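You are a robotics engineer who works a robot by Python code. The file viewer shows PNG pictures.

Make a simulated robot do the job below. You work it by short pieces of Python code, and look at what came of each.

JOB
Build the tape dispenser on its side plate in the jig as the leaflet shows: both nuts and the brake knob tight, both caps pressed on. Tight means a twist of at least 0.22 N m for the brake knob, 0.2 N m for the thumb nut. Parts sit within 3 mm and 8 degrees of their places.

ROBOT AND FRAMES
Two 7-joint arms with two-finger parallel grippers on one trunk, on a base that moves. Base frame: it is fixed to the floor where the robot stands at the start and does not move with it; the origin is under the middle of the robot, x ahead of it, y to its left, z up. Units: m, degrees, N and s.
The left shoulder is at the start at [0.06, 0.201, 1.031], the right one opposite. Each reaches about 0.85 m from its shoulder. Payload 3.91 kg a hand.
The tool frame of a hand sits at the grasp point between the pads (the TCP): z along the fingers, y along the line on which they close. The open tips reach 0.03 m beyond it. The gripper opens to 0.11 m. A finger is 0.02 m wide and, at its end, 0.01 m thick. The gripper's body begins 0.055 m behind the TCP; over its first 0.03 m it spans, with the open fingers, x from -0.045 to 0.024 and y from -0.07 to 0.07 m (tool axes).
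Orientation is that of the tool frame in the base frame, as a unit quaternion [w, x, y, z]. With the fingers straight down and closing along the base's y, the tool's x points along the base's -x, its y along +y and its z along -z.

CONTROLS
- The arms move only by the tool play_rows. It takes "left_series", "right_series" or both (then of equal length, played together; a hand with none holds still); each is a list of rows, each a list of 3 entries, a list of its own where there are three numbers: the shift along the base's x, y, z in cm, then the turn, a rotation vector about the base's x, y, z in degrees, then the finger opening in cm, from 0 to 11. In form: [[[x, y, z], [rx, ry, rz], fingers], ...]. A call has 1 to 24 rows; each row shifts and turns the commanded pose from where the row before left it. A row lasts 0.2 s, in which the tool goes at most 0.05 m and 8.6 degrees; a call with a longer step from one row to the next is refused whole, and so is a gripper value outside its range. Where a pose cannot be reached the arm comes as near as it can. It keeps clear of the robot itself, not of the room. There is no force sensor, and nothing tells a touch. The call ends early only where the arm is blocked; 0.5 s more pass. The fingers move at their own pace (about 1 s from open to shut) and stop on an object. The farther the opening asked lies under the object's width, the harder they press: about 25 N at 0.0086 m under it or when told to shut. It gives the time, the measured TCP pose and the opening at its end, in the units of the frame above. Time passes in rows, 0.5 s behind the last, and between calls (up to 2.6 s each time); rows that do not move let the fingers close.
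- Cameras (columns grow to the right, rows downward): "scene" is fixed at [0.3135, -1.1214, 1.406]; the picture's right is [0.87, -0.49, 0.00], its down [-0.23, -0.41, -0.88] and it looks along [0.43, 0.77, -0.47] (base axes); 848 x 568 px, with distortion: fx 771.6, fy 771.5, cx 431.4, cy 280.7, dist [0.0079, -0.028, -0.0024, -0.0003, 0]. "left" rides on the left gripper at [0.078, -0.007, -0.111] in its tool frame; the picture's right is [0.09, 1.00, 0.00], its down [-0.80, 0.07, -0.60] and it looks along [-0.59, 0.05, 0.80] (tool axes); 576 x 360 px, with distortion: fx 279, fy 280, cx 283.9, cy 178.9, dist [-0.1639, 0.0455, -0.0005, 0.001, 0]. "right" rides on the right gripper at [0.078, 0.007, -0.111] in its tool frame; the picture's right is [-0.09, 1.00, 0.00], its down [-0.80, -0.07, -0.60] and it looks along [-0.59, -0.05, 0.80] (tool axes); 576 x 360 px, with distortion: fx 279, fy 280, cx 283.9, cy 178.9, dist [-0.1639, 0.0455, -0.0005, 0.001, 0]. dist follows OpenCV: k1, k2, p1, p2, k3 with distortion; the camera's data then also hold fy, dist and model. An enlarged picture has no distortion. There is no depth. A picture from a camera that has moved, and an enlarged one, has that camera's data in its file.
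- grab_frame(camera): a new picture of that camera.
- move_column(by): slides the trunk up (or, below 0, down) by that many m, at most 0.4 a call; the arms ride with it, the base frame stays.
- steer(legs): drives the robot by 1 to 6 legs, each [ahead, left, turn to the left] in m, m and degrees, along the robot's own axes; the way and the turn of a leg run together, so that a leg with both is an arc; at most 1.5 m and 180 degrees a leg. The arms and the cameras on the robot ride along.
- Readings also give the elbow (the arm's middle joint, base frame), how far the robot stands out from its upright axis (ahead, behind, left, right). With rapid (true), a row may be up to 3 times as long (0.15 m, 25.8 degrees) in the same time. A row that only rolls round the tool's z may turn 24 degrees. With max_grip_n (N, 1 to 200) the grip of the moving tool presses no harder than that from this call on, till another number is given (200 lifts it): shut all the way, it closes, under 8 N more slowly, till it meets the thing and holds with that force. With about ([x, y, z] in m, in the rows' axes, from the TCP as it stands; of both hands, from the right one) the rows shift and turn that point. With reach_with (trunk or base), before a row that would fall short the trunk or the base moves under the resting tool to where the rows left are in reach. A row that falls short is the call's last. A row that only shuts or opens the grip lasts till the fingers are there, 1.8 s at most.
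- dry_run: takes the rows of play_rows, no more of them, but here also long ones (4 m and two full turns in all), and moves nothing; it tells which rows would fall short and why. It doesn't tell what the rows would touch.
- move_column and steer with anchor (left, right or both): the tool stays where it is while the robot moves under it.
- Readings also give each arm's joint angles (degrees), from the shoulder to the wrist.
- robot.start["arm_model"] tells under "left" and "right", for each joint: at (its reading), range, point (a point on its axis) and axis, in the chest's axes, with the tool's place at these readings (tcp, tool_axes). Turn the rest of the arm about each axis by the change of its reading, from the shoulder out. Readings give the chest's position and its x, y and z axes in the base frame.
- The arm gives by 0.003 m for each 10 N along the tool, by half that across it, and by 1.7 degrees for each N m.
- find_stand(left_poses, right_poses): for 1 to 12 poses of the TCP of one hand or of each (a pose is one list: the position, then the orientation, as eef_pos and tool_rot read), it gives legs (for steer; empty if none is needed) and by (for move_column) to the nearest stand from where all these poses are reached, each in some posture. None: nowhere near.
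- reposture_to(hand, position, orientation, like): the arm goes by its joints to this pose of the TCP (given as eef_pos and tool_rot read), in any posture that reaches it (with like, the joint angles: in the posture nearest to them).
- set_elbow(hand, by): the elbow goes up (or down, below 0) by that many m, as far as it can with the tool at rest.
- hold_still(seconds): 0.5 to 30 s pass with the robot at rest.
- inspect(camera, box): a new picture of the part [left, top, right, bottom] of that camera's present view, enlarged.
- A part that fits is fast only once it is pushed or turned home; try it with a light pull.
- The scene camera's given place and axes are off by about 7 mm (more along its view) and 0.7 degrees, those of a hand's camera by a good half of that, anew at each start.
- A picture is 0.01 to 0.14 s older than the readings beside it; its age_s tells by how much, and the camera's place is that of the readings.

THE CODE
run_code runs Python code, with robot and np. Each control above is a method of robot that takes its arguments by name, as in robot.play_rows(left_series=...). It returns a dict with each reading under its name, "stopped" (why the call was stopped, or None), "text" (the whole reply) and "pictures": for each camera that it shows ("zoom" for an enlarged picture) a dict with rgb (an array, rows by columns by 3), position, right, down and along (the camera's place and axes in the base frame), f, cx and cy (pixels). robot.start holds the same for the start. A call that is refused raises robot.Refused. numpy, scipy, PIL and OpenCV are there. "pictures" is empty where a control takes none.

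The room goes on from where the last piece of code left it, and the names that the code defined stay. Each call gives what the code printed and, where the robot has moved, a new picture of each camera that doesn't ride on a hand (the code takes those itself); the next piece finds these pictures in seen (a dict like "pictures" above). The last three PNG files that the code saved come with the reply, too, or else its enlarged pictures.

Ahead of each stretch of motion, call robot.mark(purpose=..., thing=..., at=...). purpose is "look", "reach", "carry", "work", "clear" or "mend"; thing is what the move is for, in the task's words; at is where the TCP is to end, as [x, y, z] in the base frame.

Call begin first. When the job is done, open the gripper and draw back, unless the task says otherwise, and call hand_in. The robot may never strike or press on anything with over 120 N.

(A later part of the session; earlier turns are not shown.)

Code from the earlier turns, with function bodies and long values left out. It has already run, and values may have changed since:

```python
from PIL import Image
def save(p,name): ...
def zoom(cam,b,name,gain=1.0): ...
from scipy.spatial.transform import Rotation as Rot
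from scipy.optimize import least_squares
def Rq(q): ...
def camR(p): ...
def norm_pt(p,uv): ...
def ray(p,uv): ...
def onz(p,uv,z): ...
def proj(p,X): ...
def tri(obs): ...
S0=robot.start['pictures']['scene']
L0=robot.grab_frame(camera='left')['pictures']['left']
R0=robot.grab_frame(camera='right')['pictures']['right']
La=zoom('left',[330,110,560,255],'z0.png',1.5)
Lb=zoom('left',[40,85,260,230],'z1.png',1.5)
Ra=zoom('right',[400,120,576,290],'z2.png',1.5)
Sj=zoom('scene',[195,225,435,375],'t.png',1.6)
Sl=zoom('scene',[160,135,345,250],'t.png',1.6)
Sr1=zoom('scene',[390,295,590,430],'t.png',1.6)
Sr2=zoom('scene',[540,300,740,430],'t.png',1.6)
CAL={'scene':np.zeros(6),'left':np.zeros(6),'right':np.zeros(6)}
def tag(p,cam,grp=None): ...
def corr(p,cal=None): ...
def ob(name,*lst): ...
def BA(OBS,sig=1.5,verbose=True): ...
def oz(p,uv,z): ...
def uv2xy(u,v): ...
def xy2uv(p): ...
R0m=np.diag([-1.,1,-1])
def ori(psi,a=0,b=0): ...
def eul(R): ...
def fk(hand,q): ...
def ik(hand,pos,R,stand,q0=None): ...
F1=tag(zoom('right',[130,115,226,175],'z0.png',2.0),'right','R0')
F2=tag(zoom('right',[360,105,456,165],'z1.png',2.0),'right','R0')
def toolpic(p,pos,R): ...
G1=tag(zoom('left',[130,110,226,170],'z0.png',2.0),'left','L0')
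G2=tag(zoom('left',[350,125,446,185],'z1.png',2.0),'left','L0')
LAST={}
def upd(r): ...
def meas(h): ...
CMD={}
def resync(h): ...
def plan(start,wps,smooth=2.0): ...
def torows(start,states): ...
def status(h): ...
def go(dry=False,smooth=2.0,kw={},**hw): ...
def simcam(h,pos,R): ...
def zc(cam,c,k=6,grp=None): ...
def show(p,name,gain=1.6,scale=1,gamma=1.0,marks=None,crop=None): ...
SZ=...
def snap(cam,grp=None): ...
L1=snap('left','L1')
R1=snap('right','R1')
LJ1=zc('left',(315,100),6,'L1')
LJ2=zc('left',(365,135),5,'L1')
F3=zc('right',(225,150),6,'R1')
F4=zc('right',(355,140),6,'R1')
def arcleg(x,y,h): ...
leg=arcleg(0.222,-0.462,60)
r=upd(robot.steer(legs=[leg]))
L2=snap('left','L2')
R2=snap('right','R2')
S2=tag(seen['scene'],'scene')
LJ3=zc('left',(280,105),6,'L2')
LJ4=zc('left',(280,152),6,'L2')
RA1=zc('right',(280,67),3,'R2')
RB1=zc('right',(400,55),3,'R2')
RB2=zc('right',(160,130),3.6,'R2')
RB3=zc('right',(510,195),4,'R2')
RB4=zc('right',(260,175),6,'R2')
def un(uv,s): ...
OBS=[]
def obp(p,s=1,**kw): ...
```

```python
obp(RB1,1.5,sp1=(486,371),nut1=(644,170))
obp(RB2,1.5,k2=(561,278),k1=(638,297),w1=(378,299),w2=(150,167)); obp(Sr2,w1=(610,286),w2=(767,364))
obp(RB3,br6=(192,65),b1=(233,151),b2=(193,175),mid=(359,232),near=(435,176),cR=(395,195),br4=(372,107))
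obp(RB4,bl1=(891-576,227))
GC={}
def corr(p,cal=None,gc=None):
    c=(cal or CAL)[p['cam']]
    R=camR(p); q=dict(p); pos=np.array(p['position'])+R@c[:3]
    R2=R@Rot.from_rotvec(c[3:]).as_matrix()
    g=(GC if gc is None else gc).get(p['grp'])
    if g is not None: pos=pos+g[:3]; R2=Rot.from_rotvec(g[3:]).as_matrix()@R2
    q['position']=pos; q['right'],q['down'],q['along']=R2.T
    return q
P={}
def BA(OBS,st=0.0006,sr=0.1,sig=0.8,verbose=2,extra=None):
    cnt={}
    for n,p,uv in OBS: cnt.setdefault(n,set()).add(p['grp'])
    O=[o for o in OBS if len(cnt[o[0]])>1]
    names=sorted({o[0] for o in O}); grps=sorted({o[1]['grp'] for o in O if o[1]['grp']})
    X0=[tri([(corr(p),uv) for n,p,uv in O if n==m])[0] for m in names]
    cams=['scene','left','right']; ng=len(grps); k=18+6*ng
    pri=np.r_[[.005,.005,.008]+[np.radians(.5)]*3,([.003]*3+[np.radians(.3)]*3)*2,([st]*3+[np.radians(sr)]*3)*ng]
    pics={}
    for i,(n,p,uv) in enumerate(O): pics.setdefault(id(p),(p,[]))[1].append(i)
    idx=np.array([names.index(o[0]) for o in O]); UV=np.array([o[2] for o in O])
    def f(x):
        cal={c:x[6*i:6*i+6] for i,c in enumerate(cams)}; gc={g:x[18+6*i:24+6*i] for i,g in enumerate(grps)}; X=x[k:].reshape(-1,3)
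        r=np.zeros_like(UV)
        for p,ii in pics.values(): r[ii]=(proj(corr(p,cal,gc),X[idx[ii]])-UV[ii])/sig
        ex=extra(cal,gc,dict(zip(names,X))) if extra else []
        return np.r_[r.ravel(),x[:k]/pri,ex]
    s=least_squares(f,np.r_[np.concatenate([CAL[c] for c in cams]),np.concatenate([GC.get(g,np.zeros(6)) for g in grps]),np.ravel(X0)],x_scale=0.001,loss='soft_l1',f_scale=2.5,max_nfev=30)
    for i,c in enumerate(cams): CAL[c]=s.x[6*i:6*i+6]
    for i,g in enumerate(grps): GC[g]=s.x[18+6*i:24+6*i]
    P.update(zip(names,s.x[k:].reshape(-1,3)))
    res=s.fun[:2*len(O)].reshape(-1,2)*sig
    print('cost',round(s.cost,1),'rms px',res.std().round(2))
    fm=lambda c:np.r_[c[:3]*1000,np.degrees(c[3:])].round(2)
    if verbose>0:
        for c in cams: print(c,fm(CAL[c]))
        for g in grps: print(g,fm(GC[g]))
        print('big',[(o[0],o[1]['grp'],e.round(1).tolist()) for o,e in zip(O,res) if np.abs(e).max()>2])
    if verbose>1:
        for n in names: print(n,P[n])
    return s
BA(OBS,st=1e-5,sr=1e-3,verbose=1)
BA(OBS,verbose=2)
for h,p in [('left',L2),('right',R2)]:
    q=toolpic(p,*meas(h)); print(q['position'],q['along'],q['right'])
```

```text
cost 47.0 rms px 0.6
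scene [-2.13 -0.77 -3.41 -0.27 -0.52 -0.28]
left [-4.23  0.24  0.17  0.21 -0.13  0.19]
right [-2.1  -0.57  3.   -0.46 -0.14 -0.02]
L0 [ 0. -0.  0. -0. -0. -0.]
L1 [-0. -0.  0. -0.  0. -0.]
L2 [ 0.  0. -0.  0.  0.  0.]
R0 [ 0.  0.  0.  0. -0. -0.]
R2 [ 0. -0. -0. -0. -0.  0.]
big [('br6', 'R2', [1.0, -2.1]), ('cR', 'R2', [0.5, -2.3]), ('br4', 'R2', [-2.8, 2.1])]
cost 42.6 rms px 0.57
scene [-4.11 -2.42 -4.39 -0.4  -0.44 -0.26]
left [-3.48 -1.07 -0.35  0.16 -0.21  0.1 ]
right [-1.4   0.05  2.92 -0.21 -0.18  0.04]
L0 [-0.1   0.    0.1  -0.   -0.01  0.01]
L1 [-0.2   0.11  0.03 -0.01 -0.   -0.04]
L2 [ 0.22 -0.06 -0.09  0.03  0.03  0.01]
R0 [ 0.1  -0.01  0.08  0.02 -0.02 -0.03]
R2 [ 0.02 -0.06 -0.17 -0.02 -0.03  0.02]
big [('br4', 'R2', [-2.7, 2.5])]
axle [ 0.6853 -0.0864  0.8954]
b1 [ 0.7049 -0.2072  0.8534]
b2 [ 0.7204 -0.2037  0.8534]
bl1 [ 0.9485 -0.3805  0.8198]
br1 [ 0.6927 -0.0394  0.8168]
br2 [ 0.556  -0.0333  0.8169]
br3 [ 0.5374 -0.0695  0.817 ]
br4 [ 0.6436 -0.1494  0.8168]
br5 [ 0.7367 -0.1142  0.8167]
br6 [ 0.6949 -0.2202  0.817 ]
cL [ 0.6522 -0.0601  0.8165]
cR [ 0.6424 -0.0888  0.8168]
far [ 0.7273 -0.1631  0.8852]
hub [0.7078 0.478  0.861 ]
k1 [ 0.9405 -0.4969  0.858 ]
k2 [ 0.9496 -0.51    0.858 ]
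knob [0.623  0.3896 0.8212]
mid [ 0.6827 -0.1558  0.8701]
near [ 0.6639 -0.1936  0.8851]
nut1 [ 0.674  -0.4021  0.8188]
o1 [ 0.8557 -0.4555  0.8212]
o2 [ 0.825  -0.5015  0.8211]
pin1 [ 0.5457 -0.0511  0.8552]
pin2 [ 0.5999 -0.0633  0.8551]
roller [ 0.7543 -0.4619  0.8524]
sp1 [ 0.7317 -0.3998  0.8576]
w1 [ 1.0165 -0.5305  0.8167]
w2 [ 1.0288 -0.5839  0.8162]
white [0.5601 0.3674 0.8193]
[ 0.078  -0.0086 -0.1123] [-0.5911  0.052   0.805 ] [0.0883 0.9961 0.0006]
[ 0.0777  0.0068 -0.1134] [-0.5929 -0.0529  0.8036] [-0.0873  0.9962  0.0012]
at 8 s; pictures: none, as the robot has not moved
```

```python
def mount(h):
    s=1 if h=='right' else -1; t=np.radians(36.37)
    M=np.array([[0,1,0],[-np.cos(t),0,-np.sin(t)],[-np.sin(t),0,np.cos(t)]]).T
    Z=Rot.from_euler('z',5*s,degrees=True).as_matrix()
    return Z@np.array([0.0783,0,-0.1113]),Z@M
def tcp_of(p):
    t,M=mount(p['cam']); R=camR(p)@M.T; return np.array(p['position'])-R@t,R
def intool(p,cal=None):
    return toolpic(corr(p,cal,{}),*tcp_of(p))
FO=[(F1,(357,120),1,-1,.11),(F1,(410,285),-1,-1,.11),(F2,(168,89),1,1,.11),(F2,(143,259),-1,1,.11),(F3,(329,61),1,-1,.06),(F4,(215,67),1,1,.06),
    (G1,(379,104),1,-1,.11),(G1,(401,268),-1,-1,.11),(G2,(217,103),1,1,.11),(G2,(162,250),-1,1,.11)]
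for F,uv,sx,sy,g in FO: print(F['cam'],sx,sy,g,(onz(intool(F),uv,0.03)*1000).round(1))
def extra(cal,gc,X):
    out=[]
    for F,uv,sx,sy,g in FO: out+=list((proj(intool(F,cal),[sx*0.0098,sy*(g/2+0.0008),0.0298])[0]-uv)/2.5)
    return out
s=BA(OBS,st=1e-4,sr=0.01,extra=extra)
print(s.fun[-20:].round(1)*2.5)
for F,uv,sx,sy,g in FO: print(F['cam'],sx,sy,g,(onz(intool(F),uv,0.03)*1000).round(1))
for p in [R0,R1,R2,L0,L1,L2]:
    a,R=tcp_of(p); print(p['grp'],a,eul(R).round(2))
```

```text
right 1 -1 0.11 [ 10.4 -55.6  30. ]
right -1 -1 0.11 [ -9.6 -55.8  30. ]
right 1 1 0.11 [10.4 56.8 30. ]
right -1 1 0.11 [-9.1 56.9 30. ]
right 1 -1 0.06 [ 10.3 -30.4  30. ]
right 1 1 0.06 [10.5 31.7 30. ]
left 1 -1 0.11 [  8.5 -56.7  30. ]
left -1 -1 0.11 [-10.7 -56.6  30. ]
left 1 1 0.11 [ 8.5 55.8 30. ]
left -1 1 0.11 [-10.   55.4  30. ]
cost 56.8 rms px 0.62
scene [-1.46 -1.39 -1.93 -0.34 -0.55 -0.32]
left [-2.94 -2.02 -0.05  0.07 -0.22  0.13]
right [-2.12  0.2   4.24 -0.3  -0.11 -0.04]
L0 [ 0.03 -0.01  0.03 -0.   -0.    0.  ]
L1 [-0.07 -0.    0.01 -0.    0.   -0.01]
L2 [ 0.03  0.04 -0.04  0.    0.    0.01]
R0 [ 0.02  0.01  0.03  0.   -0.   -0.  ]
R2 [-0.01 -0.04 -0.03 -0.   -0.    0.  ]
big [('br6', 'R2', [1.0, -2.2]), ('cR', 'R2', [0.3, -2.1]), ('br4', 'R2', [-2.9, 2.1])]
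axle [ 0.6859 -0.0863  0.8953]
b1 [ 0.7056 -0.2071  0.8534]
b2 [ 0.7211 -0.2036  0.8534]
bl1 [ 0.9491 -0.3799  0.8199]
br1 [ 0.6932 -0.0392  0.8168]
br2 [ 0.5567 -0.0332  0.8167]
br3 [ 0.5383 -0.0694  0.8167]
br4 [ 0.6444 -0.1494  0.8168]
br5 [ 0.7372 -0.1139  0.8167]
br6 [ 0.6957 -0.2201  0.817 ]
cL [ 0.6529 -0.06    0.8164]
cR [ 0.6431 -0.0887  0.8168]
far [ 0.7279 -0.1631  0.8853]
hub [0.7071 0.4772 0.8615]
k1 [ 0.9412 -0.4961  0.858 ]
k2 [ 0.9503 -0.5092  0.858 ]
knob [0.6227 0.3893 0.8214]
mid [ 0.6834 -0.1557  0.8701]
near [ 0.6647 -0.1936  0.885 ]
nut1 [ 0.6752 -0.4018  0.8187]
o1 [ 0.8566 -0.4548  0.8212]
o2 [ 0.826  -0.5008  0.8211]
pin1 [ 0.5465 -0.0511  0.8549]
pin2 [ 0.6006 -0.0632  0.8548]
roller [ 0.7554 -0.4614  0.8522]
sp1 [ 0.7328 -0.3994  0.8574]
w1 [ 1.0171 -0.5294  0.8168]
w2 [ 1.0295 -0.5827  0.8163]
white [0.5601 0.3674 0.8194]
[-0.5  -0.5   0.5  -2.5   0.25  1.25 -1.    2.75  0.25 -1.25  0.25  1.5   1.   -3.25  0.25  1.    0.25 -4.25  0.75  6.  ]
right 1 -1 0.11 [  9.6 -55.9  30. ]
right -1 -1 0.11 [-10.2 -56.   30. ]
right 1 1 0.11 [ 9.8 55.8 30. ]
right -1 1 0.11 [-9.6 55.9 30. ]
right 1 -1 0.06 [  9.6 -30.9  30. ]
right 1 1 0.06 [ 9.9 30.8 30. ]
left 1 -1 0.11 [  9.3 -56.   30. ]
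left -1 -1 0.11 [ -9.8 -55.9  30. ]
left 1 1 0.11 [ 9.2 56.  30. ]
left -1 1 0.11 [-9.2 55.6 30. ]
R0 [ 0.2916 -0.5091  1.1513] [ 0.   -0.01  0.  ]
R1 [ 0.2987 -0.5376  1.0027] [-3.35 -0.03 -0.05]
R2 [ 0.8338 -0.4775  1.0033] [56.3  -0.05 -0.03]
L0 [0.4388 0.0744 1.0568] [0.   0.04 0.05]
L1 [0.538  0.1816 1.0395] [-91.98 -35.17  -0.1 ]
L2 [0.3322 0.0917 1.04  ] [-32.35 -35.19  -0.04]
at 8 s; pictures: none, as the robot has not moved
```

```python
from scipy.ndimage import map_coordinates,gaussian_filter
def circ(X,r,n=60,a0=0,a1=360):
    t=np.radians(np.linspace(a0,a1,n)); return np.array(X)+np.stack([r*np.cos(t),r*np.sin(t),0*t],1)
def fitc(p,X,r,dr=0.0012,arcs=None,pol=0,fixr=False,q=None,it=3):
    """fit a horizontal circle (plane z=X[2]); pol=+1: brighter outside, -1: brighter inside. arcs in degrees of world azimuth"""
    q=q or corr(p); im=gaussian_filter(np.sqrt(p['rgb'].astype(float)),(1,1,0)); X=np.array(X,float)
    th=np.radians(np.concatenate([np.arange(a,b,4.) for a,b in (arcs or [(0,360)])]))
    D=np.stack([np.cos(th),np.sin(th),0*th],1)
    for k in range(it):
        s=np.linspace(-dr,dr,49); pts=X+D[:,None]*(r+s)[None,:,None]
        uv=proj(q,pts.reshape(-1,3)); v=np.stack([map_coordinates(im[...,c],[uv[:,1],uv[:,0]],order=1,mode='nearest') for c in range(3)],1).reshape(len(th),-1,3)
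        g=np.gradient(v,axis=1); m=np.linalg.norm(g,axis=2) if pol==0 else np.maximum(pol*g.sum(2),0)
        j=m[:,1:-1].argmax(1)+1; E=pts[np.arange(len(th)),j][:,:2]
        def f(x): return (np.linalg.norm(E-x[:2],axis=1)-(r if fixr else x[2]))*1000
        so=least_squares(f,np.r_[X[:2],r],loss='cauchy',f_scale=0.12,x_scale=1e-3)
        X[:2]=so.x[:2]; r=r if fixr else so.x[2]; dr=max(dr*0.6,0.0005)
    return dict(X=X,r=r,uv=proj(q,X)[0],mad=float(np.median(np.abs(so.fun))),ring=proj(q,circ(X,r)))
def pf(n,c): print(n,c['X'],'dia mm',round(c['r']*2000,2),'mad',round(c['mad'],3))
def setob(n,p,uv):
    global OBS
    OBS=[o for o in OBS if not(o[0]==n and o[1]['grp']==p['grp'])]; OBS.append((n,p,np.array(uv)))
def zat(cam,X,k=6,grp=None,p0=None):
    p0=p0 or snap(cam,grp); return zc(cam,proj(corr(p0),X)[0],k,grp)
mk=[]
for n in ['o1','o2']:
    for p in [RA1,SZ['orange']]:
        c=fitc(p,P[n],0.0047); pf(n,c); setob(n,p,c['uv']); mk.append(c['ring'])
show(RA1,'z0.png',1.2,1.5,marks=mk[0::2]); show(SZ['orange'],'z1.png',marks=mk[1::2])
a=oz(RA1,un((372,300),1.5),.8211); b=oz(RA1,un((500,300),1.5),.8211); print('width',np.linalg.norm(a-b))
print('ends',oz(RA1,un((420,47),1.5),.8211),oz(RA1,un((455,521),1.5),.8211))
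print('blade foot',tri([(corr(RB2),un((721,187),1.5)),(corr(Sr2),(328,331))]),tri([(corr(RB2),un((607,158),1.5)),(corr(Sr2),(416,353))]))
```

```text
o1 [ 0.8569 -0.4548  0.8212] dia mm 8.94 mad 0.079
o1 [ 0.8564 -0.4553  0.8212] dia mm 9.07 mad 0.089
o2 [ 0.8262 -0.5006  0.8211] dia mm 9.01 mad 0.078
o2 [ 0.8259 -0.5011  0.8211] dia mm 9.09 mad 0.052
width 0.0319979385344674
ends [ 0.8086 -0.5243  0.8211] [ 0.8735 -0.4306  0.8211]
blade foot (array([ 0.9339, -0.4943,  0.8056]), [np.float64(8.112943216366324e-05), np.float64(8.11294321635688e-05)]) (array([ 0.95  , -0.5165,  0.8056]), [np.float64(0.0002710086699166979), np.float64(0.00027100866991703807)])
at 8 s; pictures: z0.png, z1.png
```

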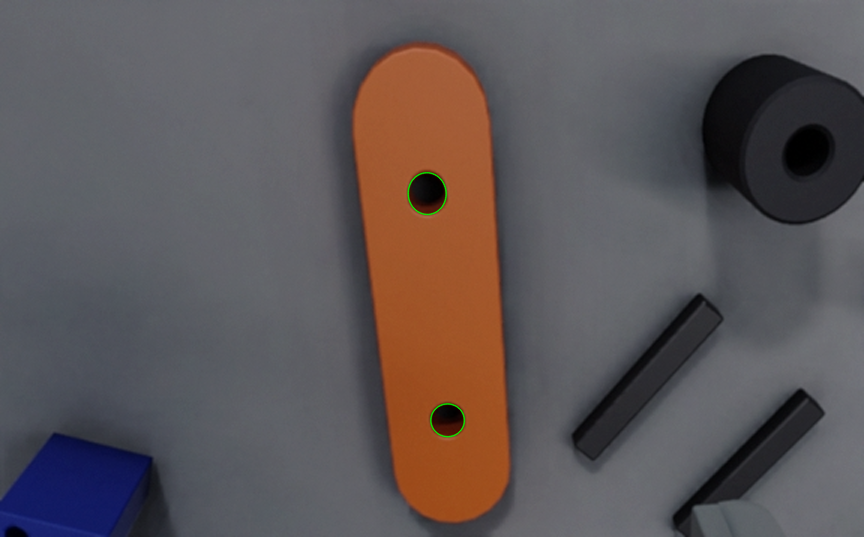

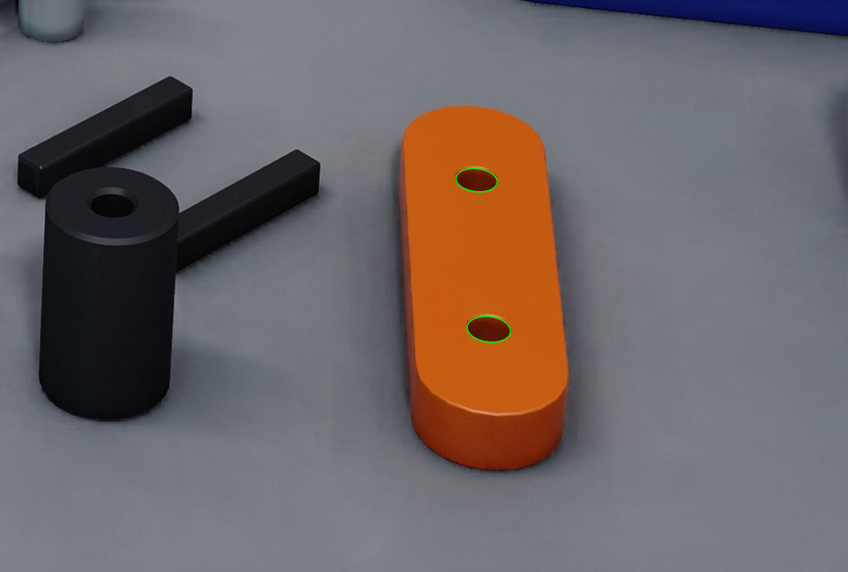

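```python
NG={'left':2,'right':2}; CUR={}
def sync(h,verbose=True,keep=False):
    NG[h]+=1; p=snap(h,h[0].upper()+str(NG[h])); CUR[h]=p
    a,R=tcp_of(p); e=eul(R); e[0]=CMD[h][3]+((e[0]-CMD[h][3]+180)%360-180)
    if verbose: print(h,p['grp'],'true',a,e.round(2),'true-cmd mm',((a-CMD[h][:3])*1000).round(2),'deg',(e-CMD[h][3:6]).round(2))
    if not keep: CMD[h][:6]=np.r_[a,e]
    return p
def Z(h,X,k=6): return zat(h,X,k,CUR[h]['grp'],CUR[h])
def ZS(X,k=6): return zat('scene',X,k,None,S0)
sync('right'); sync('left')
c=(P['o1']+P['o2'])/2; tgt=[c[0],c[1],0.840]
robot.mark(purpose='reach',thing='orange grip half',at=tgt)
go(right=[dict(p=[c[0],c[1],0.88],psi=56.3,a=0,b=0,g=0.048),dict(p=tgt,v=0.016)])
p=sync('right'); show(p,'z0.png',1.2,1.5)
```

```text
right R3 true [ 0.8338 -0.4775  1.0033] [56.3  -0.05 -0.03] true-cmd mm [0.46 0.36 2.27] deg [-0.01 -0.15 -0.08]
left L3 true [0.3322 0.0917 1.04  ] [-32.35 -35.19  -0.04] true-cmd mm [-1.45 -1.13  0.88] deg [ 0.09 -0.02 -0.08]
right pos [ 0.841  -0.4794  0.8393] eul [56.46  0.05  0.16] open 0.048 | meas-cmd mm [-0.3 -1.6 -0.7] deg [0.16 0.05 0.16] | q [45.8, 24.8, -9.0, 99.8, -12.2, 40.1, -42.0] chest z 1.0307 t 9.8
right R4 true [ 0.8403 -0.4787  0.8406] [56.32 -0.02  0.26] true-cmd mm [-0.97 -0.87  0.59] deg [ 0.02 -0.02  0.26]
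at 10 s; pictures: scene, z0.png
```

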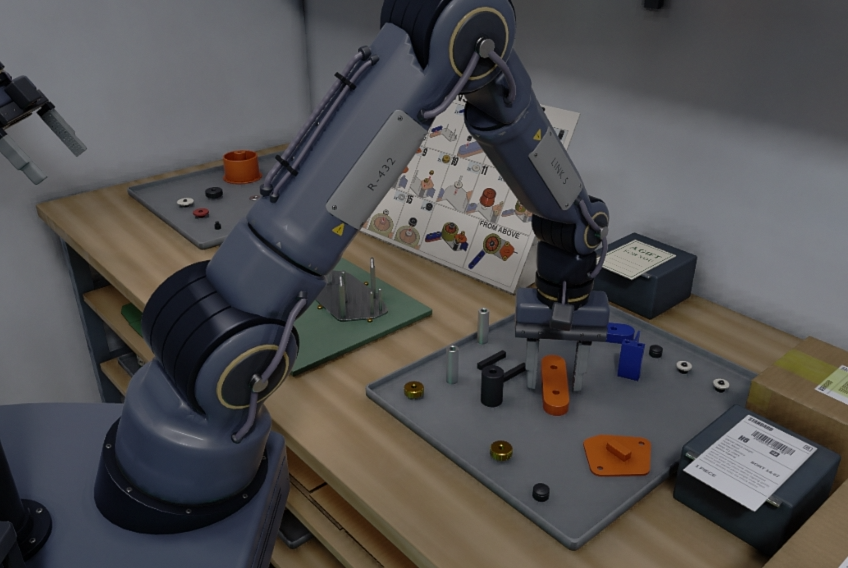

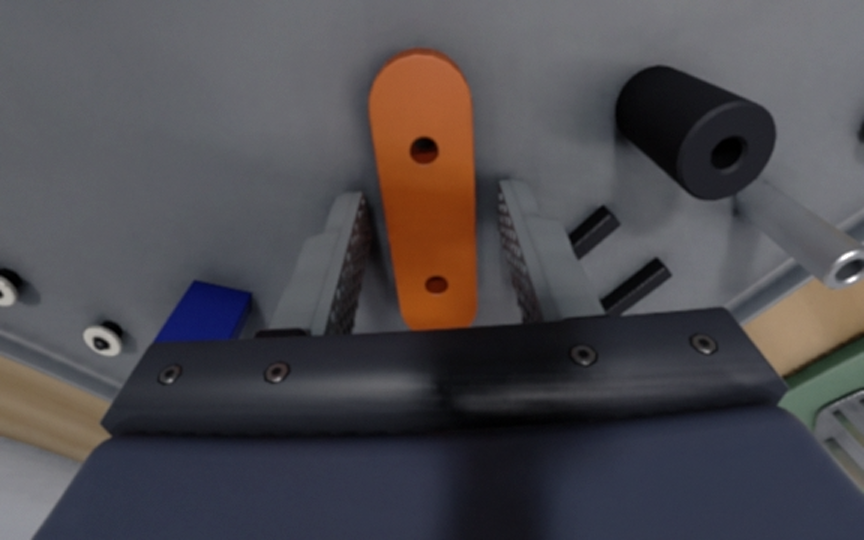

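```python
def fitadd(n,p,r,X=None,add=True,**kw):
    c=fitc(p,P[n] if X is None else X,r,**kw); pf(n,c)
    if add: setob(n,p,c['uv'])
    return c
for n in ['o1','o2']: fitadd(n,Z('right',P[n]),0.0045)
ims=[]
for n,r_ in [('roller',0.0045),('sp1',0.0045),('w1',0.011)]:
    z=Z('right',P[n]); c=fitadd(n,z,r_,add=False,dr=0.0015); ims.append(show(z,None,1.5,marks=[c['ring']]))
Image.fromarray(np.hstack(ims)).save('z0.png')
def grip(h,g,force=None,n=1):
    CMD[h][6]=g; kw={} if force is None else dict(max_grip_n=force)
    r=upd(robot.play_rows(**{h+'_series':[[[0,0,0],[0,0,0],g*100]]*n},**kw)); print('opening',r[h+'_opening'],r['stopped'],'t',r['time_s'])
grip('right',0.02)
p=sync('right',keep=True)
def inhand(h,pts,r,**kw):
    a,R=tcp_of(CUR[h]); out=[]
    for X in pts:
        z=Z(h,X); c=fitc(z,X,r,**kw); t=R.T@(c['X']-a); out.append(t); print('  in tool mm',(t*1000).round(2),'dia',round(c['r']*2000,2),'mad',round(c['mad'],3),'world',c['X']); c['pic']=z; FIT.append(c)
    return out
FIT=[]
H=inhand('right',[P['o1'],P['o2']],0.0045)
```

```text
o1 [ 0.856  -0.4562  0.8212] dia mm 9.12 mad 0.042
o2 [ 0.8258 -0.5016  0.8211] dia mm 9.24 mad 0.023
roller [ 0.7557 -0.4623  0.8522] dia mm 10.64 mad 0.058
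sp1 [ 0.733  -0.4007  0.8574] dia mm 10.0 mad 0.096
w1 [ 1.0162 -0.5293  0.8168] dia mm 22.79 mad 0.248
opening 0.03 None t 10.8
right R5 true [ 0.8407 -0.479   0.8409] [56.31  0.01  0.26] true-cmd mm [ 0.38 -0.36  0.26] deg [-0.01  0.03 -0.  ]
  in tool mm [-27.43  -0.1   19.6 ] dia 9.14 mad 0.046 world [ 0.8559 -0.4562  0.8212]
  in tool mm [27.08  0.13 19.79] dia 9.24 mad 0.032 world [ 0.8255 -0.5014  0.8211]
at 11 s; pictures: scene, z0.png
```

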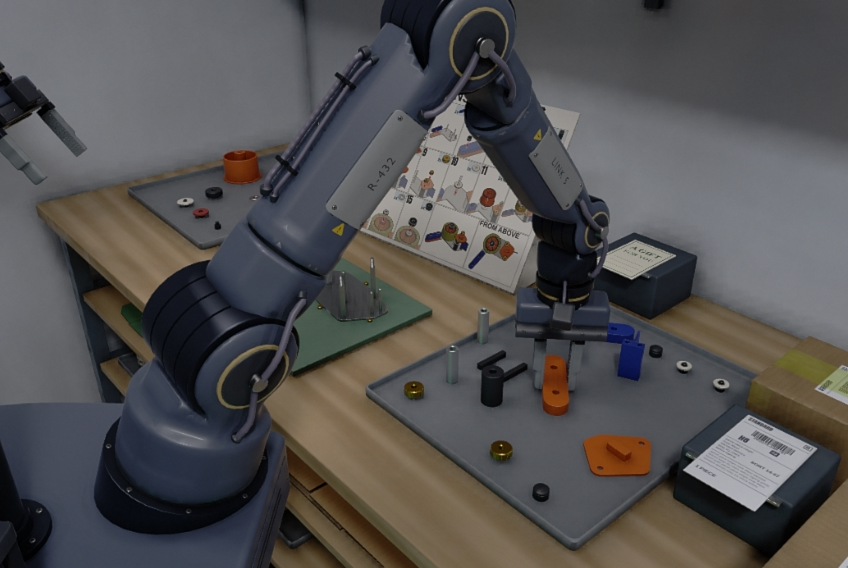

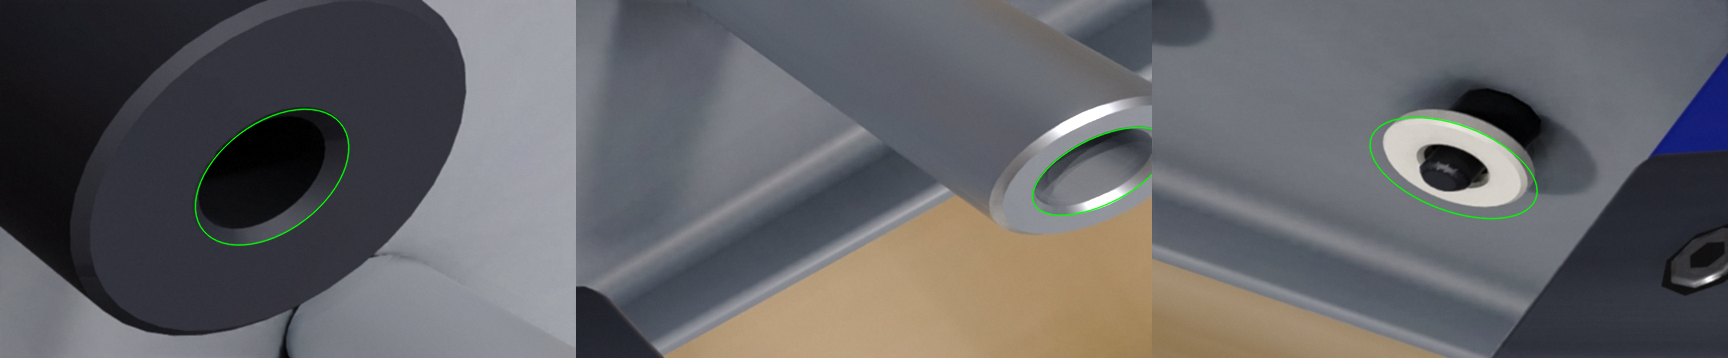

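```python
pR4=[o[1] for o in OBS if o[1]['grp']=='R4'][0]
setob('roller',pR4,proj(corr(pR4),[0.7557,-0.4623,0.8522])[0]); setob('sp1',pR4,proj(corr(pR4),[0.733,-0.4007,0.8574])[0])
for n,r_,ps in [('roller',0.0053,[RB1,SZ['orange']]),('sp1',0.005,[RB1,SZ['sp']])]:
    for p in ps: fitadd(n,p,r_,dr=0.0008)
s=BA(OBS,st=1e-4,sr=0.01,extra=extra)
s=BA(OBS,st=5e-4,sr=0.05,extra=extra,verbose=1)
```

```text
roller [ 0.7555 -0.4616  0.8522] dia mm 9.09 mad 0.115
roller [ 0.7559 -0.4609  0.8522] dia mm 10.86 mad 0.07
sp1 [ 0.733  -0.3997  0.8574] dia mm 8.72 mad 0.102
sp1 [ 0.7328 -0.3996  0.8574] dia mm 8.66 mad 0.09
cost 62.5 rms px 0.63
scene [-2.62 -2.73 -3.51 -0.45 -0.49 -0.24]
left [-2.88 -1.85 -0.03  0.14 -0.24  0.12]
right [-2.03  0.6   4.24 -0.16 -0.15 -0.03]
L0 [ 0.04 -0.01  0.03 -0.   -0.   -0.  ]
L1 [-0.09 -0.01  0.01 -0.    0.   -0.01]
L2 [ 0.03  0.05 -0.05  0.    0.    0.01]
R0 [ 0.03  0.01  0.04  0.   -0.   -0.  ]
R2 [-0.02 -0.09 -0.07 -0.01  0.    0.  ]
R4 [ 0.01  0.04  0.03  0.   -0.    0.  ]
big [('br6', 'R2', [0.9, -2.3]), ('br4', 'R2', [-2.8, 2.2])]
axle [ 0.6859 -0.0865  0.8947]
b1 [ 0.7055 -0.2073  0.8527]
b2 [ 0.721  -0.2038  0.8528]
bl1 [ 0.9497 -0.3798  0.8184]
br1 [ 0.6932 -0.0394  0.816 ]
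br2 [ 0.5566 -0.0333  0.8162]
br3 [ 0.5381 -0.0695  0.8162]
br4 [ 0.6443 -0.1495  0.8161]
br5 [ 0.7373 -0.1142  0.816 ]
br6 [ 0.6956 -0.2202  0.8163]
cL [ 0.6528 -0.0602  0.8158]
cR [ 0.643  -0.0889  0.8161]
far [ 0.7279 -0.1633  0.8846]
hub [0.7084 0.4788 0.8597]
k1 [ 0.9418 -0.4963  0.8567]
k2 [ 0.9509 -0.5094  0.8568]
knob [0.6235 0.3904 0.8199]
mid [ 0.6833 -0.1559  0.8695]
near [ 0.6646 -0.1937  0.8845]
nut1 [ 0.6749 -0.4019  0.8181]
o1 [ 0.8569 -0.4551  0.8196]
o2 [ 0.8261 -0.5011  0.8198]
pin1 [ 0.5463 -0.0511  0.8545]
pin2 [ 0.6005 -0.0633  0.8543]
roller [ 0.7555 -0.4616  0.8517]
sp1 [ 0.7327 -0.3997  0.8569]
w1 [ 1.0178 -0.5299  0.8154]
w2 [ 1.0301 -0.5834  0.815 ]
white [0.5606 0.3683 0.8181]
cost 53.5 rms px 0.58
scene [-2.29 -1.98 -3.8  -0.41 -0.51 -0.22]
left [-2.9  -1.84 -0.15  0.15 -0.22  0.11]
right [-2.07  0.42  4.28 -0.22 -0.14 -0.01]
L0 [ 0.2  -0.    0.21 -0.01 -0.02  0.01]
L1 [-0.33  0.24  0.01 -0.    0.   -0.02]
L2 [ 0.29 -0.07 -0.14  0.02  0.02  0.01]
R0 [ 0.08  0.11  0.19  0.02 -0.01 -0.  ]
R2 [-0.12 -0.3  -0.27 -0.02  0.01  0.01]
R4 [-0.11  0.01 -0.03 -0.01 -0.03  0.02]
big [('br6', 'R2', [1.0, -2.0]), ('br4', 'R2', [-2.7, 2.6])]
at 11 s; pictures: none, as the robot has not moved
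```

```python
s=BA(OBS,st=1.5e-4,sr=0.015,extra=extra,verbose=0)
H=inhand('right',[P['o1'],P['o2']],0.0045)
def pose2(H,A,B):
    """yaw and xy of the TCP (tool vertical) that put in-hand points H[0],H[1] on A,B"""
    h=[(R0m@t)[:2] for t in H]; d=h[0]-h[1]; D=(A-B)[:2]
    psi=np.degrees(np.arctan2(D[1],D[0])-np.arctan2(d[1],d[0])); psi=(psi+180)%360-180
    xy=(A+B)[:2]/2-Rot.from_euler('z',psi,degrees=True).as_matrix()[:2,:2]@((h[0]+h[1])/2)
    return xy,psi
xy,psi=pose2(H,P['pin2'],P['pin1']); print(xy,psi)
tgt=[*xy,0.902]
robot.mark(purpose='carry',thing='orange grip half',at=[*xy,0.852])
w=[dict(z=0.90,v=0.03),dict(p=[0.80,-0.42,0.958],psi=45),dict(p=[xy[0]+0.01,xy[1]-0.03,0.958],psi=psi,b=0,a=0),dict(p=tgt,v=0.025)]
go(dry=True,right=w); go(right=w)
p=sync('right'); pl=sync('left'); show(p,'z0.png',1.2,1.5)
zl=Z('left',(P['pin1']+P['pin2'])/2); show(zl,'z1.png',1.5,1.5)
```

```text
cost 60.0 rms px 0.61
  in tool mm [-28.74  -0.17  21.27] dia 9.23 mad 0.038 world [ 0.8567 -0.4552  0.8196]
  in tool mm [26.55  0.09 21.13] dia 9.33 mad 0.04 world [ 0.8258 -0.501   0.8197]
[ 0.5723 -0.0569] -12.428912350286595
19 rows; every row is in reach
right pos [ 0.5756 -0.0553  0.8976] eul [-12.63   0.08  -0.35] open 0.03 | meas-cmd mm [ 3.3  1.6 -4.4] deg [-0.2   0.08 -0.35] | q [-15.9, 46.7, -2.6, 82.6, -20.8, 57.9, 98.6] chest z 1.0307 t 15.1
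right R6 true [ 0.5744 -0.0554  0.8984] [-12.6   -0.09  -0.56] true-cmd mm [ 2.09  1.49 -3.6 ] deg [-0.17 -0.09 -0.56]
left L4 true [0.3324 0.0915 1.0402] [-32.43 -35.18  -0.01] true-cmd mm [ 0.24 -0.21  0.2 ] deg [-0.08  0.    0.03]
at 15 s; pictures: scene, z0.png, z1.png
```

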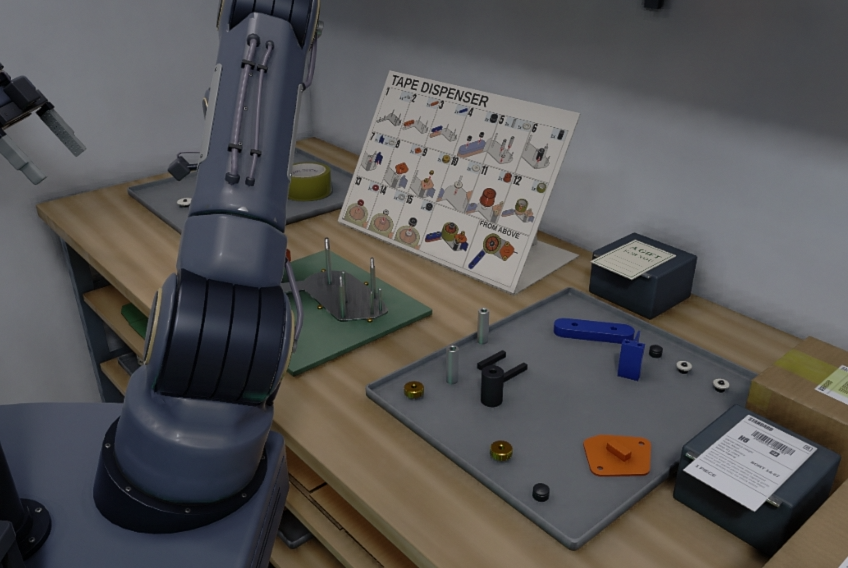

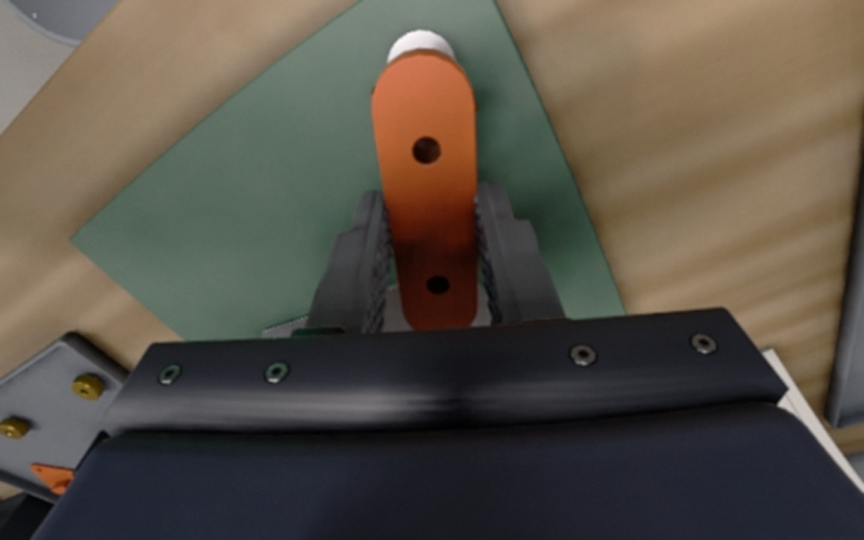

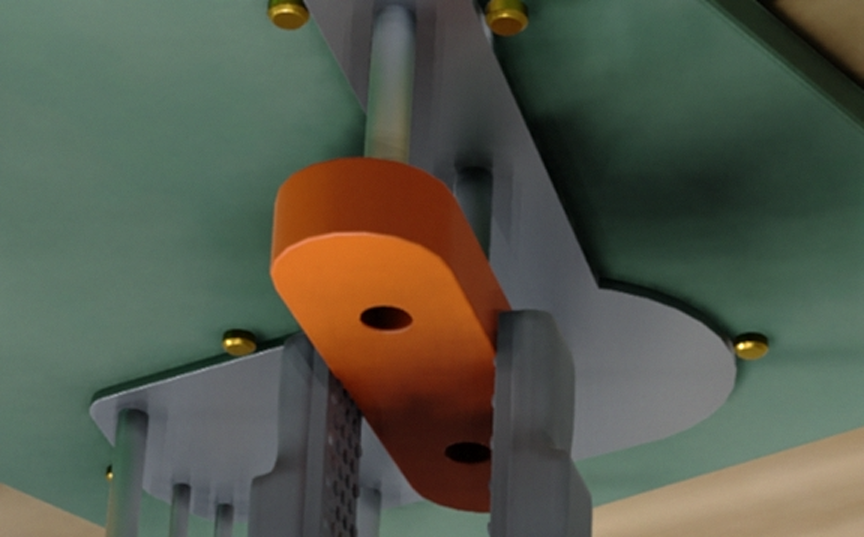

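```python
def w_of(h,t):
    a,R=tcp_of(CUR[h]); return a+R@t
H2=inhand('right',[w_of('right',t) for t in H],0.0046)
mk=[]
for t,nm in zip(H2,['h1a','h2a']):
    X=w_of('right',t); c=fitc(zl,X,0.0046,dr=0.0015); pf('left view',c); mk.append(c['ring'])
    zr=FIT[-2 if nm=='h1a' else -1]
    print(X,tri([(corr(zl),c['uv']),(corr(zr['pic']),zr['uv'])]))
for n in ['br1','br2','br3','br4','cL']: mk.append(proj(corr(zl),P[n]))
show(zl,'z0.png',1.5,1.5,marks=mk)
ims=[]
for X in [P['nut1'],oz(Sj,(347,541),.813),P['pin1']*[1,1,0]+[-0.015,0,.816]]:
    z=Z('right',X); ims.append(show(z,None,1.2,marks=[proj(corr(z),X)]))
Image.fromarray(np.hstack(ims)).save('z1.png')
```

```text
in tool mm [-28.83  -0.16  21.27] dia 9.21 mad 0.055 world [ 0.6025 -0.062   0.8772]
  in tool mm [26.53  0.11 21.13] dia 9.4 mad 0.052 world [ 0.5485 -0.0497  0.8772]
left view [ 0.6046 -0.064   0.8772] dia mm 9.22 mad 0.095
[ 0.6025 -0.062   0.8772] (array([ 0.6006, -0.0617,  0.8794]), [np.float64(0.0001610783964627531), np.float64(0.00016107839646292398)])
left view [ 0.5495 -0.0514  0.8772] dia mm 8.77 mad 0.111
[ 0.5485 -0.0497  0.8772] (array([ 0.5478, -0.0499,  0.8785]), [np.float64(0.00040330908689521625), np.float64(0.00040330908689525875)])
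at 15 s; pictures: z0.png, z1.png
```

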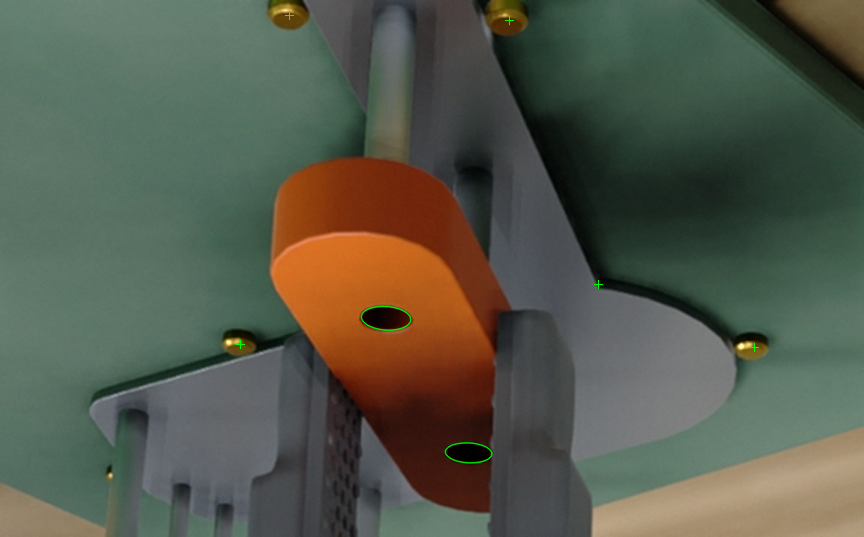

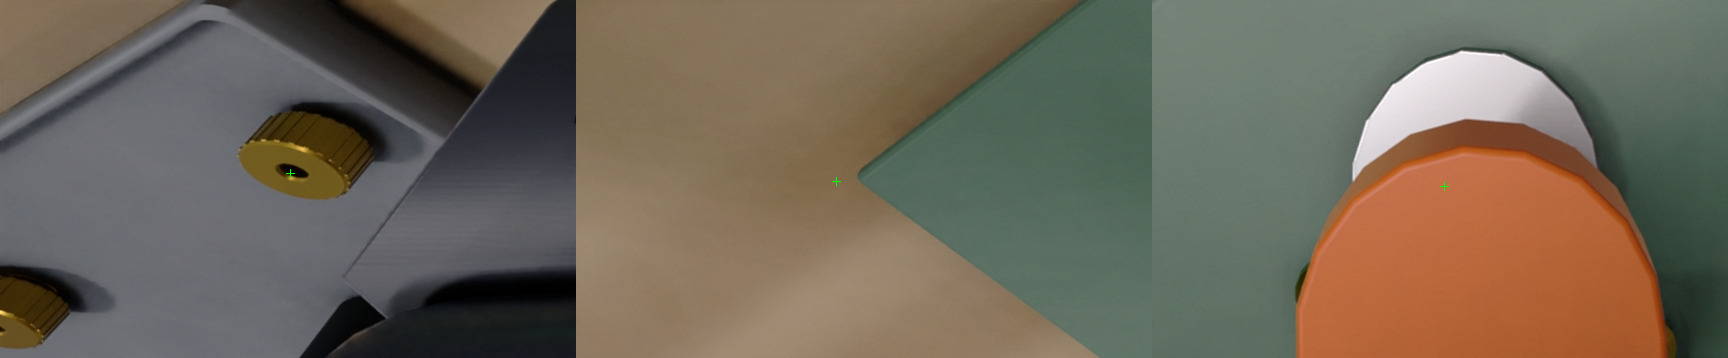

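```python
obp(zl,1.5,br3=(289,16),br2=(507,20),br4=(238,345),br1=(751,348),cL=(599,287))
for nm,zr,t in zip(['h1a','h2a'],FIT[-2:],H2):
    setob(nm,zr['pic'],zr['uv']); c=fitc(zl,w_of('right',t),0.0046,dr=0.0015); setob(nm,zl,c['uv'])
z=Z('right',P['nut1']); setob('nut1',z,(292,171))
d=(P['pin1']-P['pin2']); d/=np.linalg.norm(d); Xe=P['pin1']+d*0.0125; Xe[2]=0.816
az=np.degrees(np.arctan2(d[1],d[0])); ze=Z('right',Xe+d*0.008); ims=[]
for p,ar in [(ze,75),(LJ3,85),(LJ1,85),(SZ['handle'],85)]:
    c=fitc(p,Xe,0.015,dr=0.002,arcs=[(az-ar,az+ar)]); pf(p['grp'],c)
    uv=c['uv'].astype(int); im=show(p,None,1.3,marks=[c['ring']]); x0=int(np.clip(uv[0]-170,0,im.shape[1]-340)); y0=int(np.clip(uv[1]-150,0,im.shape[0]-300)); ims.append(im[y0:y0+300,x0:x0+340])
Image.fromarray(np.hstack(ims)).save('z0.png')
```

```text
R6 [ 0.5332 -0.0477  0.816 ] dia mm 29.37 mad 0.053
L2 [ 0.5322 -0.0479  0.816 ] dia mm 29.14 mad 0.092
L1 [ 0.5331 -0.0485  0.816 ] dia mm 30.1 mad 0.047
None [ 0.5329 -0.0474  0.816 ] dia mm 30.26 mad 0.09
at 15 s; pictures: z0.png
```

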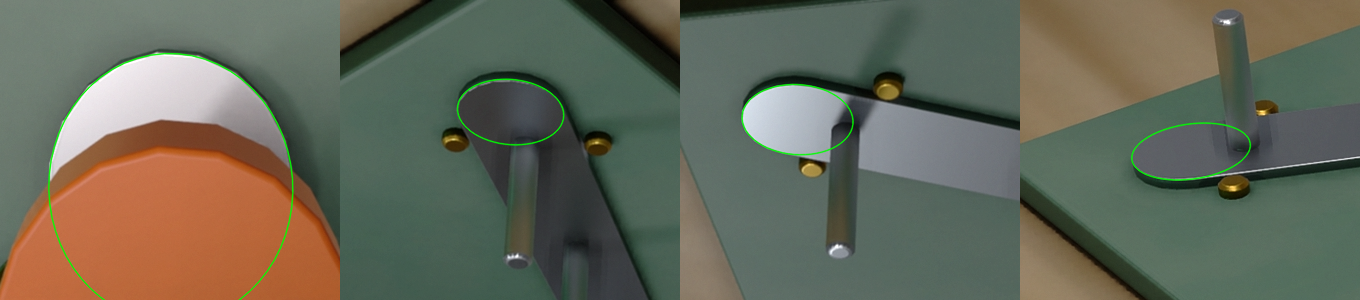

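```python
for p,ar in [(ze,75),(LJ3,85),(LJ1,85),(SZ['handle'],85)]:
    c=fitc(p,[0.533,-0.0478,0.816],0.0148,dr=0.001,arcs=[(az-ar,az+ar)],fixr=True); setob('pend',p,c['uv'])
extra0=extra
def extra(cal,gc,X):
    out=extra0(cal,gc,X)
    D=lambda a,b:np.linalg.norm(X[a]-X[b])
    out+=[(D('h1a','h2a')-D('pin1','pin2'))/1e-4,(D('o1','o2')-D('pin1','pin2'))/1e-4,(X['pin1'][2]-X['pin2'][2])/1e-4,(X['o1'][2]-X['o2'][2])/1e-4,(X['near'][2]-X['far'][2])/1e-4]
    out+=[(X['br1'][2]-X[b][2])/1e-4 for b in ['br2','br3','br4','br5','br6']]
    return out
s=BA(OBS,st=1e-4,sr=0.01,extra=extra,verbose=1)
s=BA(OBS,st=4e-4,sr=0.04,extra=extra,verbose=2)
```

```text
cost 78.0 rms px 0.66
scene [-3.75 -1.79 -3.63 -0.4  -0.42 -0.28]
left [-2.94 -1.76  0.02  0.17 -0.21  0.17]
right [-2.03  0.55  4.02 -0.18 -0.18 -0.05]
L0 [ 0.05 -0.01  0.05 -0.   -0.01 -0.  ]
L1 [-0.1   0.02 -0.03  0.    0.   -0.01]
L2 [ 0.05  0.01  0.01  0.   -0.    0.  ]
L4 [ 0.02  0.07 -0.04  0.    0.    0.01]
R0 [ 0.03  0.02  0.04  0.   -0.   -0.  ]
R2 [-0.02 -0.08 -0.09 -0.01  0.   -0.  ]
R4 [ 0.04  0.04  0.02  0.   -0.    0.  ]
R6 [-0.08 -0.06  0.02 -0.    0.    0.  ]
big [('br1', 'L0', [0.1, 2.3]), ('br4', 'R2', [-3.2, 2.4])]
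cost 64.6 rms px 0.59
scene [-3.09 -1.05 -3.48 -0.37 -0.46 -0.27]
left [-2.92 -1.77 -0.07  0.17 -0.22  0.16]
right [-2.02  0.39  4.13 -0.23 -0.16 -0.04]
L0 [ 0.27 -0.03  0.24 -0.01 -0.03  0.  ]
L1 [-0.21  0.23 -0.03  0.   -0.   -0.02]
L2 [ 0.27 -0.05 -0.11  0.01  0.01  0.  ]
L4 [ 0.1   0.09 -0.12  0.01  0.01  0.01]
R0 [ 0.14  0.05  0.17  0.02 -0.02 -0.01]
R2 [-0.11 -0.25 -0.35 -0.03  0.01 -0.02]
R4 [ 0.01 -0.   -0.09 -0.01 -0.02  0.01]
R6 [-0.49 -0.05  0.28  0.    0.01  0.03]
big [('br4', 'R2', [-2.9, 2.6])]
axle [ 0.686  -0.0863  0.8945]
b1 [ 0.7056 -0.2071  0.8524]
b2 [ 0.7211 -0.2036  0.8525]
bl1 [ 0.9495 -0.3802  0.8187]
br1 [ 0.6934 -0.0393  0.8159]
br2 [ 0.5567 -0.0331  0.8159]
br3 [ 0.5383 -0.0692  0.8159]
br4 [ 0.6444 -0.1493  0.8159]
br5 [ 0.7374 -0.1141  0.8159]
br6 [ 0.6957 -0.22    0.8159]
cL [ 0.6531 -0.0598  0.8157]
cR [ 0.6431 -0.0887  0.8159]
far [ 0.7281 -0.163   0.8842]
h1a [ 0.6016 -0.0619  0.878 ]
h2a [ 0.5477 -0.0496  0.8782]
hub [0.7086 0.4789 0.8602]
k1 [ 0.9416 -0.4966  0.8568]
k2 [ 0.9507 -0.5097  0.8568]
knob [0.6238 0.3906 0.8202]
mid [ 0.6834 -0.1557  0.8692]
near [ 0.6647 -0.1936  0.8842]
nut1 [ 0.6748 -0.4022  0.8179]
o1 [ 0.8569 -0.4551  0.8195]
o2 [ 0.8262 -0.5012  0.8195]
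pend [ 0.5329 -0.0479  0.8159]
pin1 [ 0.5465 -0.051   0.8542]
pin2 [ 0.6005 -0.0631  0.8541]
roller [ 0.7554 -0.4618  0.8515]
sp1 [ 0.7327 -0.3999  0.8567]
w1 [ 1.0176 -0.5301  0.8156]
w2 [ 1.0299 -0.5836  0.8151]
white [0.5609 0.3686 0.8182]
at 15 s; pictures: none, as the robot has not moved
```

```python
a,R=tcp_of(CUR['right']); H=[R.T@(P[n]-a) for n in ['h1a','h2a']]; print(np.array(H)*1000)
xy,psi=pose2(H,P['pin2'],P['pin1']); print(xy,psi)
go(smooth=1.0,right=[dict(p=[*xy,0.894],psi=psi,a=0,b=0,n=2),dict(z=0.882,v=0.005)])
p=sync('right'); pl=sync('left')
H2=inhand('right',[w_of('right',t) for t in H],0.0046)
zl=Z('left',(P['pin1']+P['pin2'])/2); show(zl,'z1.png',1.5,1.5)
```

```text
[[-27.9532  -0.2516  20.4011]
 [ 27.3451  -0.0058  20.1255]]
[ 0.5733 -0.0568] -12.365216161754432
right pos [ 0.5708 -0.0577  0.8836] eul [-12.06   0.29   0.55] open 0.03 | meas-cmd mm [-2.5 -0.9  1.6] deg [0.31 0.29 0.55] | q [-15.7, 47.2, -2.9, 84.8, -21.3, 54.2, 98.8] chest z 1.0307 t 16.5
right R7 true [ 0.5717 -0.0572  0.8834] [-12.16   0.06   0.52] true-cmd mm [-1.56 -0.37  1.36] deg [0.2  0.06 0.52]
left L5 true [0.3325 0.0916 1.0401] [-32.42 -35.18  -0.03] true-cmd mm [ 0.09  0.09 -0.1 ] deg [ 0.01 -0.   -0.02]
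  in tool mm [-28.14  -0.16  20.4 ] dia 9.1 mad 0.073 world [ 0.5992 -0.0631  0.8629]
  in tool mm [26.96  0.18 20.13] dia 9.33 mad 0.063 world [ 0.5454 -0.0512  0.8633]
at 17 s; pictures: scene, z1.png
```

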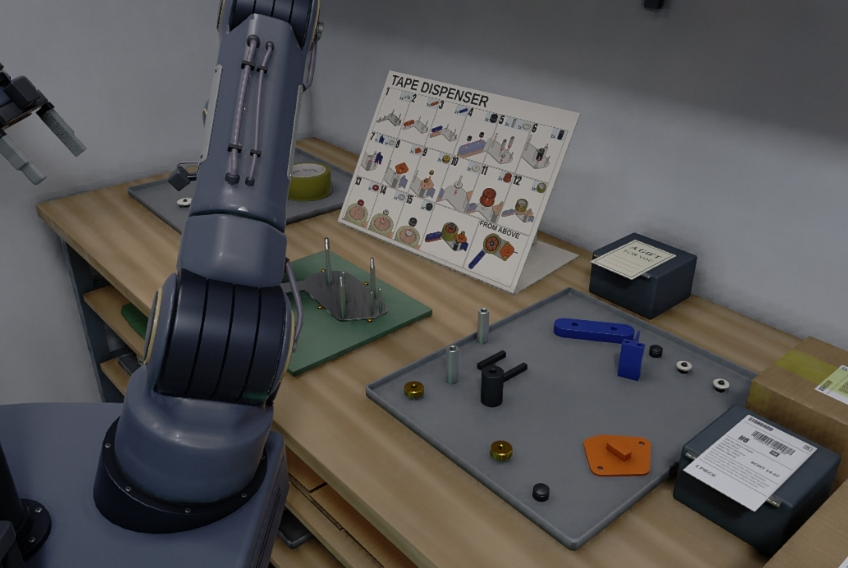

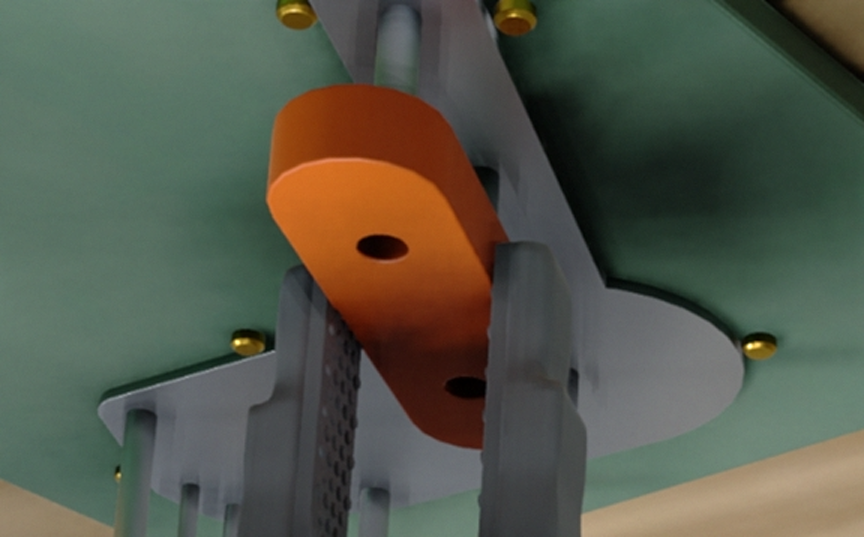

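```python
p=sync('right',keep=True); pl=sync('left',keep=True); print(p['age_s'],robot.grab_frame(camera='right')['text'])
H2=inhand('right',[w_of('right',t) for t in H],0.0046)
z=Z('right',P['pend']); c=fitc(z,P['pend'],0.0148,dr=0.002,arcs=[(az-70,az+70)],fixr=True); pf('pend',c); print(P['pend'])
zl=Z('left',(P['pin1']+P['pin2'])/2)
for t in H: pf('left',fitc(zl,w_of('right',t),0.0046,dr=0.0015))
show(FIT[-1]['pic'],'z0.png',2)
```

```text
right R8 true [ 0.5717 -0.0572  0.8834] [-12.16   0.06   0.52] true-cmd mm [0. 0. 0.] deg [0. 0. 0.]
left L6 true [0.3325 0.0916 1.0401] [-32.42 -35.18  -0.03] true-cmd mm [0. 0. 0.] deg [0. 0. 0.]
0.108 taken
  in tool mm [-28.16  -0.14  20.4 ] dia 9.12 mad 0.071 world [ 0.5992 -0.0631  0.8629]
  in tool mm [26.96  0.18 20.13] dia 9.34 mad 0.061 world [ 0.5454 -0.0512  0.8633]
pend [ 0.5329 -0.0481  0.8159] dia mm 29.6 mad 0.065
[ 0.5329 -0.0479  0.8159]
left [ 0.6002 -0.0646  0.8629] dia mm 8.3 mad 0.148
left [ 0.5474 -0.0532  0.8633] dia mm 8.94 mad 0.095
at 17 s; pictures: z0.png
```

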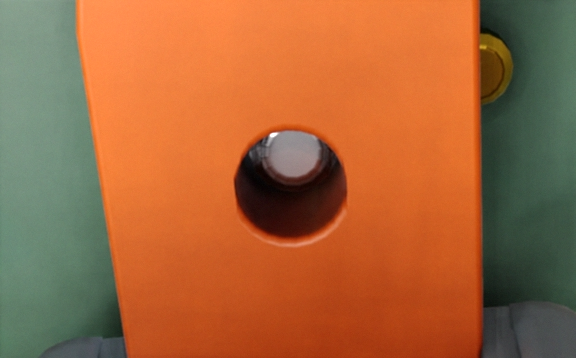

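```python
setob('pin1',FIT[-1]['pic'],(292,156)); setob('pend',z,c['uv'])
print(onz(corr(FIT[-1]['pic']),(292,156),0.8542))
go(smooth=1.0,right=[dict(dp=[0.0005,0,-0.0322],v=0.009)])
p=sync('right',keep=True); pl=sync('left',False)
H2=inhand('right',[w_of('right',t) for t in H],0.0046)
zl=Z('left',(P['pin1']+P['pin2'])/2-[0,0,.02]); show(zl,'z1.png',1.5,1.5)
zr=Z('right',P['pin1'],4); show(zr,'z0.png',1.2,1.5,marks=[proj(corr(zr),P['pin1']),proj(corr(zr),P['pin2'])])
```

```text
[ 0.5461 -0.0512  0.8542]
right pos [ 0.5723 -0.0582  0.8515] eul [-12.06   0.29   0.55] open 0.03 | meas-cmd mm [ 0.1 -1.   0.3] deg [0.1  0.23 0.03] | q [-14.8, 50.5, -3.7, 85.5, -21.7, 49.9, 98.9] chest z 1.0308 t 17.9
right R9 true [ 0.5731 -0.0581  0.8535] [-12.14   0.17   0.49] true-cmd mm [ 0.89 -0.89  2.36] deg [ 0.02  0.11 -0.03]
  in tool mm [-28.08  -0.14  20.4 ] dia 9.38 mad 0.071 world [ 0.6005 -0.0639  0.833 ]
  in tool mm [26.97  0.15 20.13] dia 9.43 mad 0.12 world [ 0.5467 -0.0521  0.8335]
at 18 s; pictures: scene, z1.png, z0.png
```

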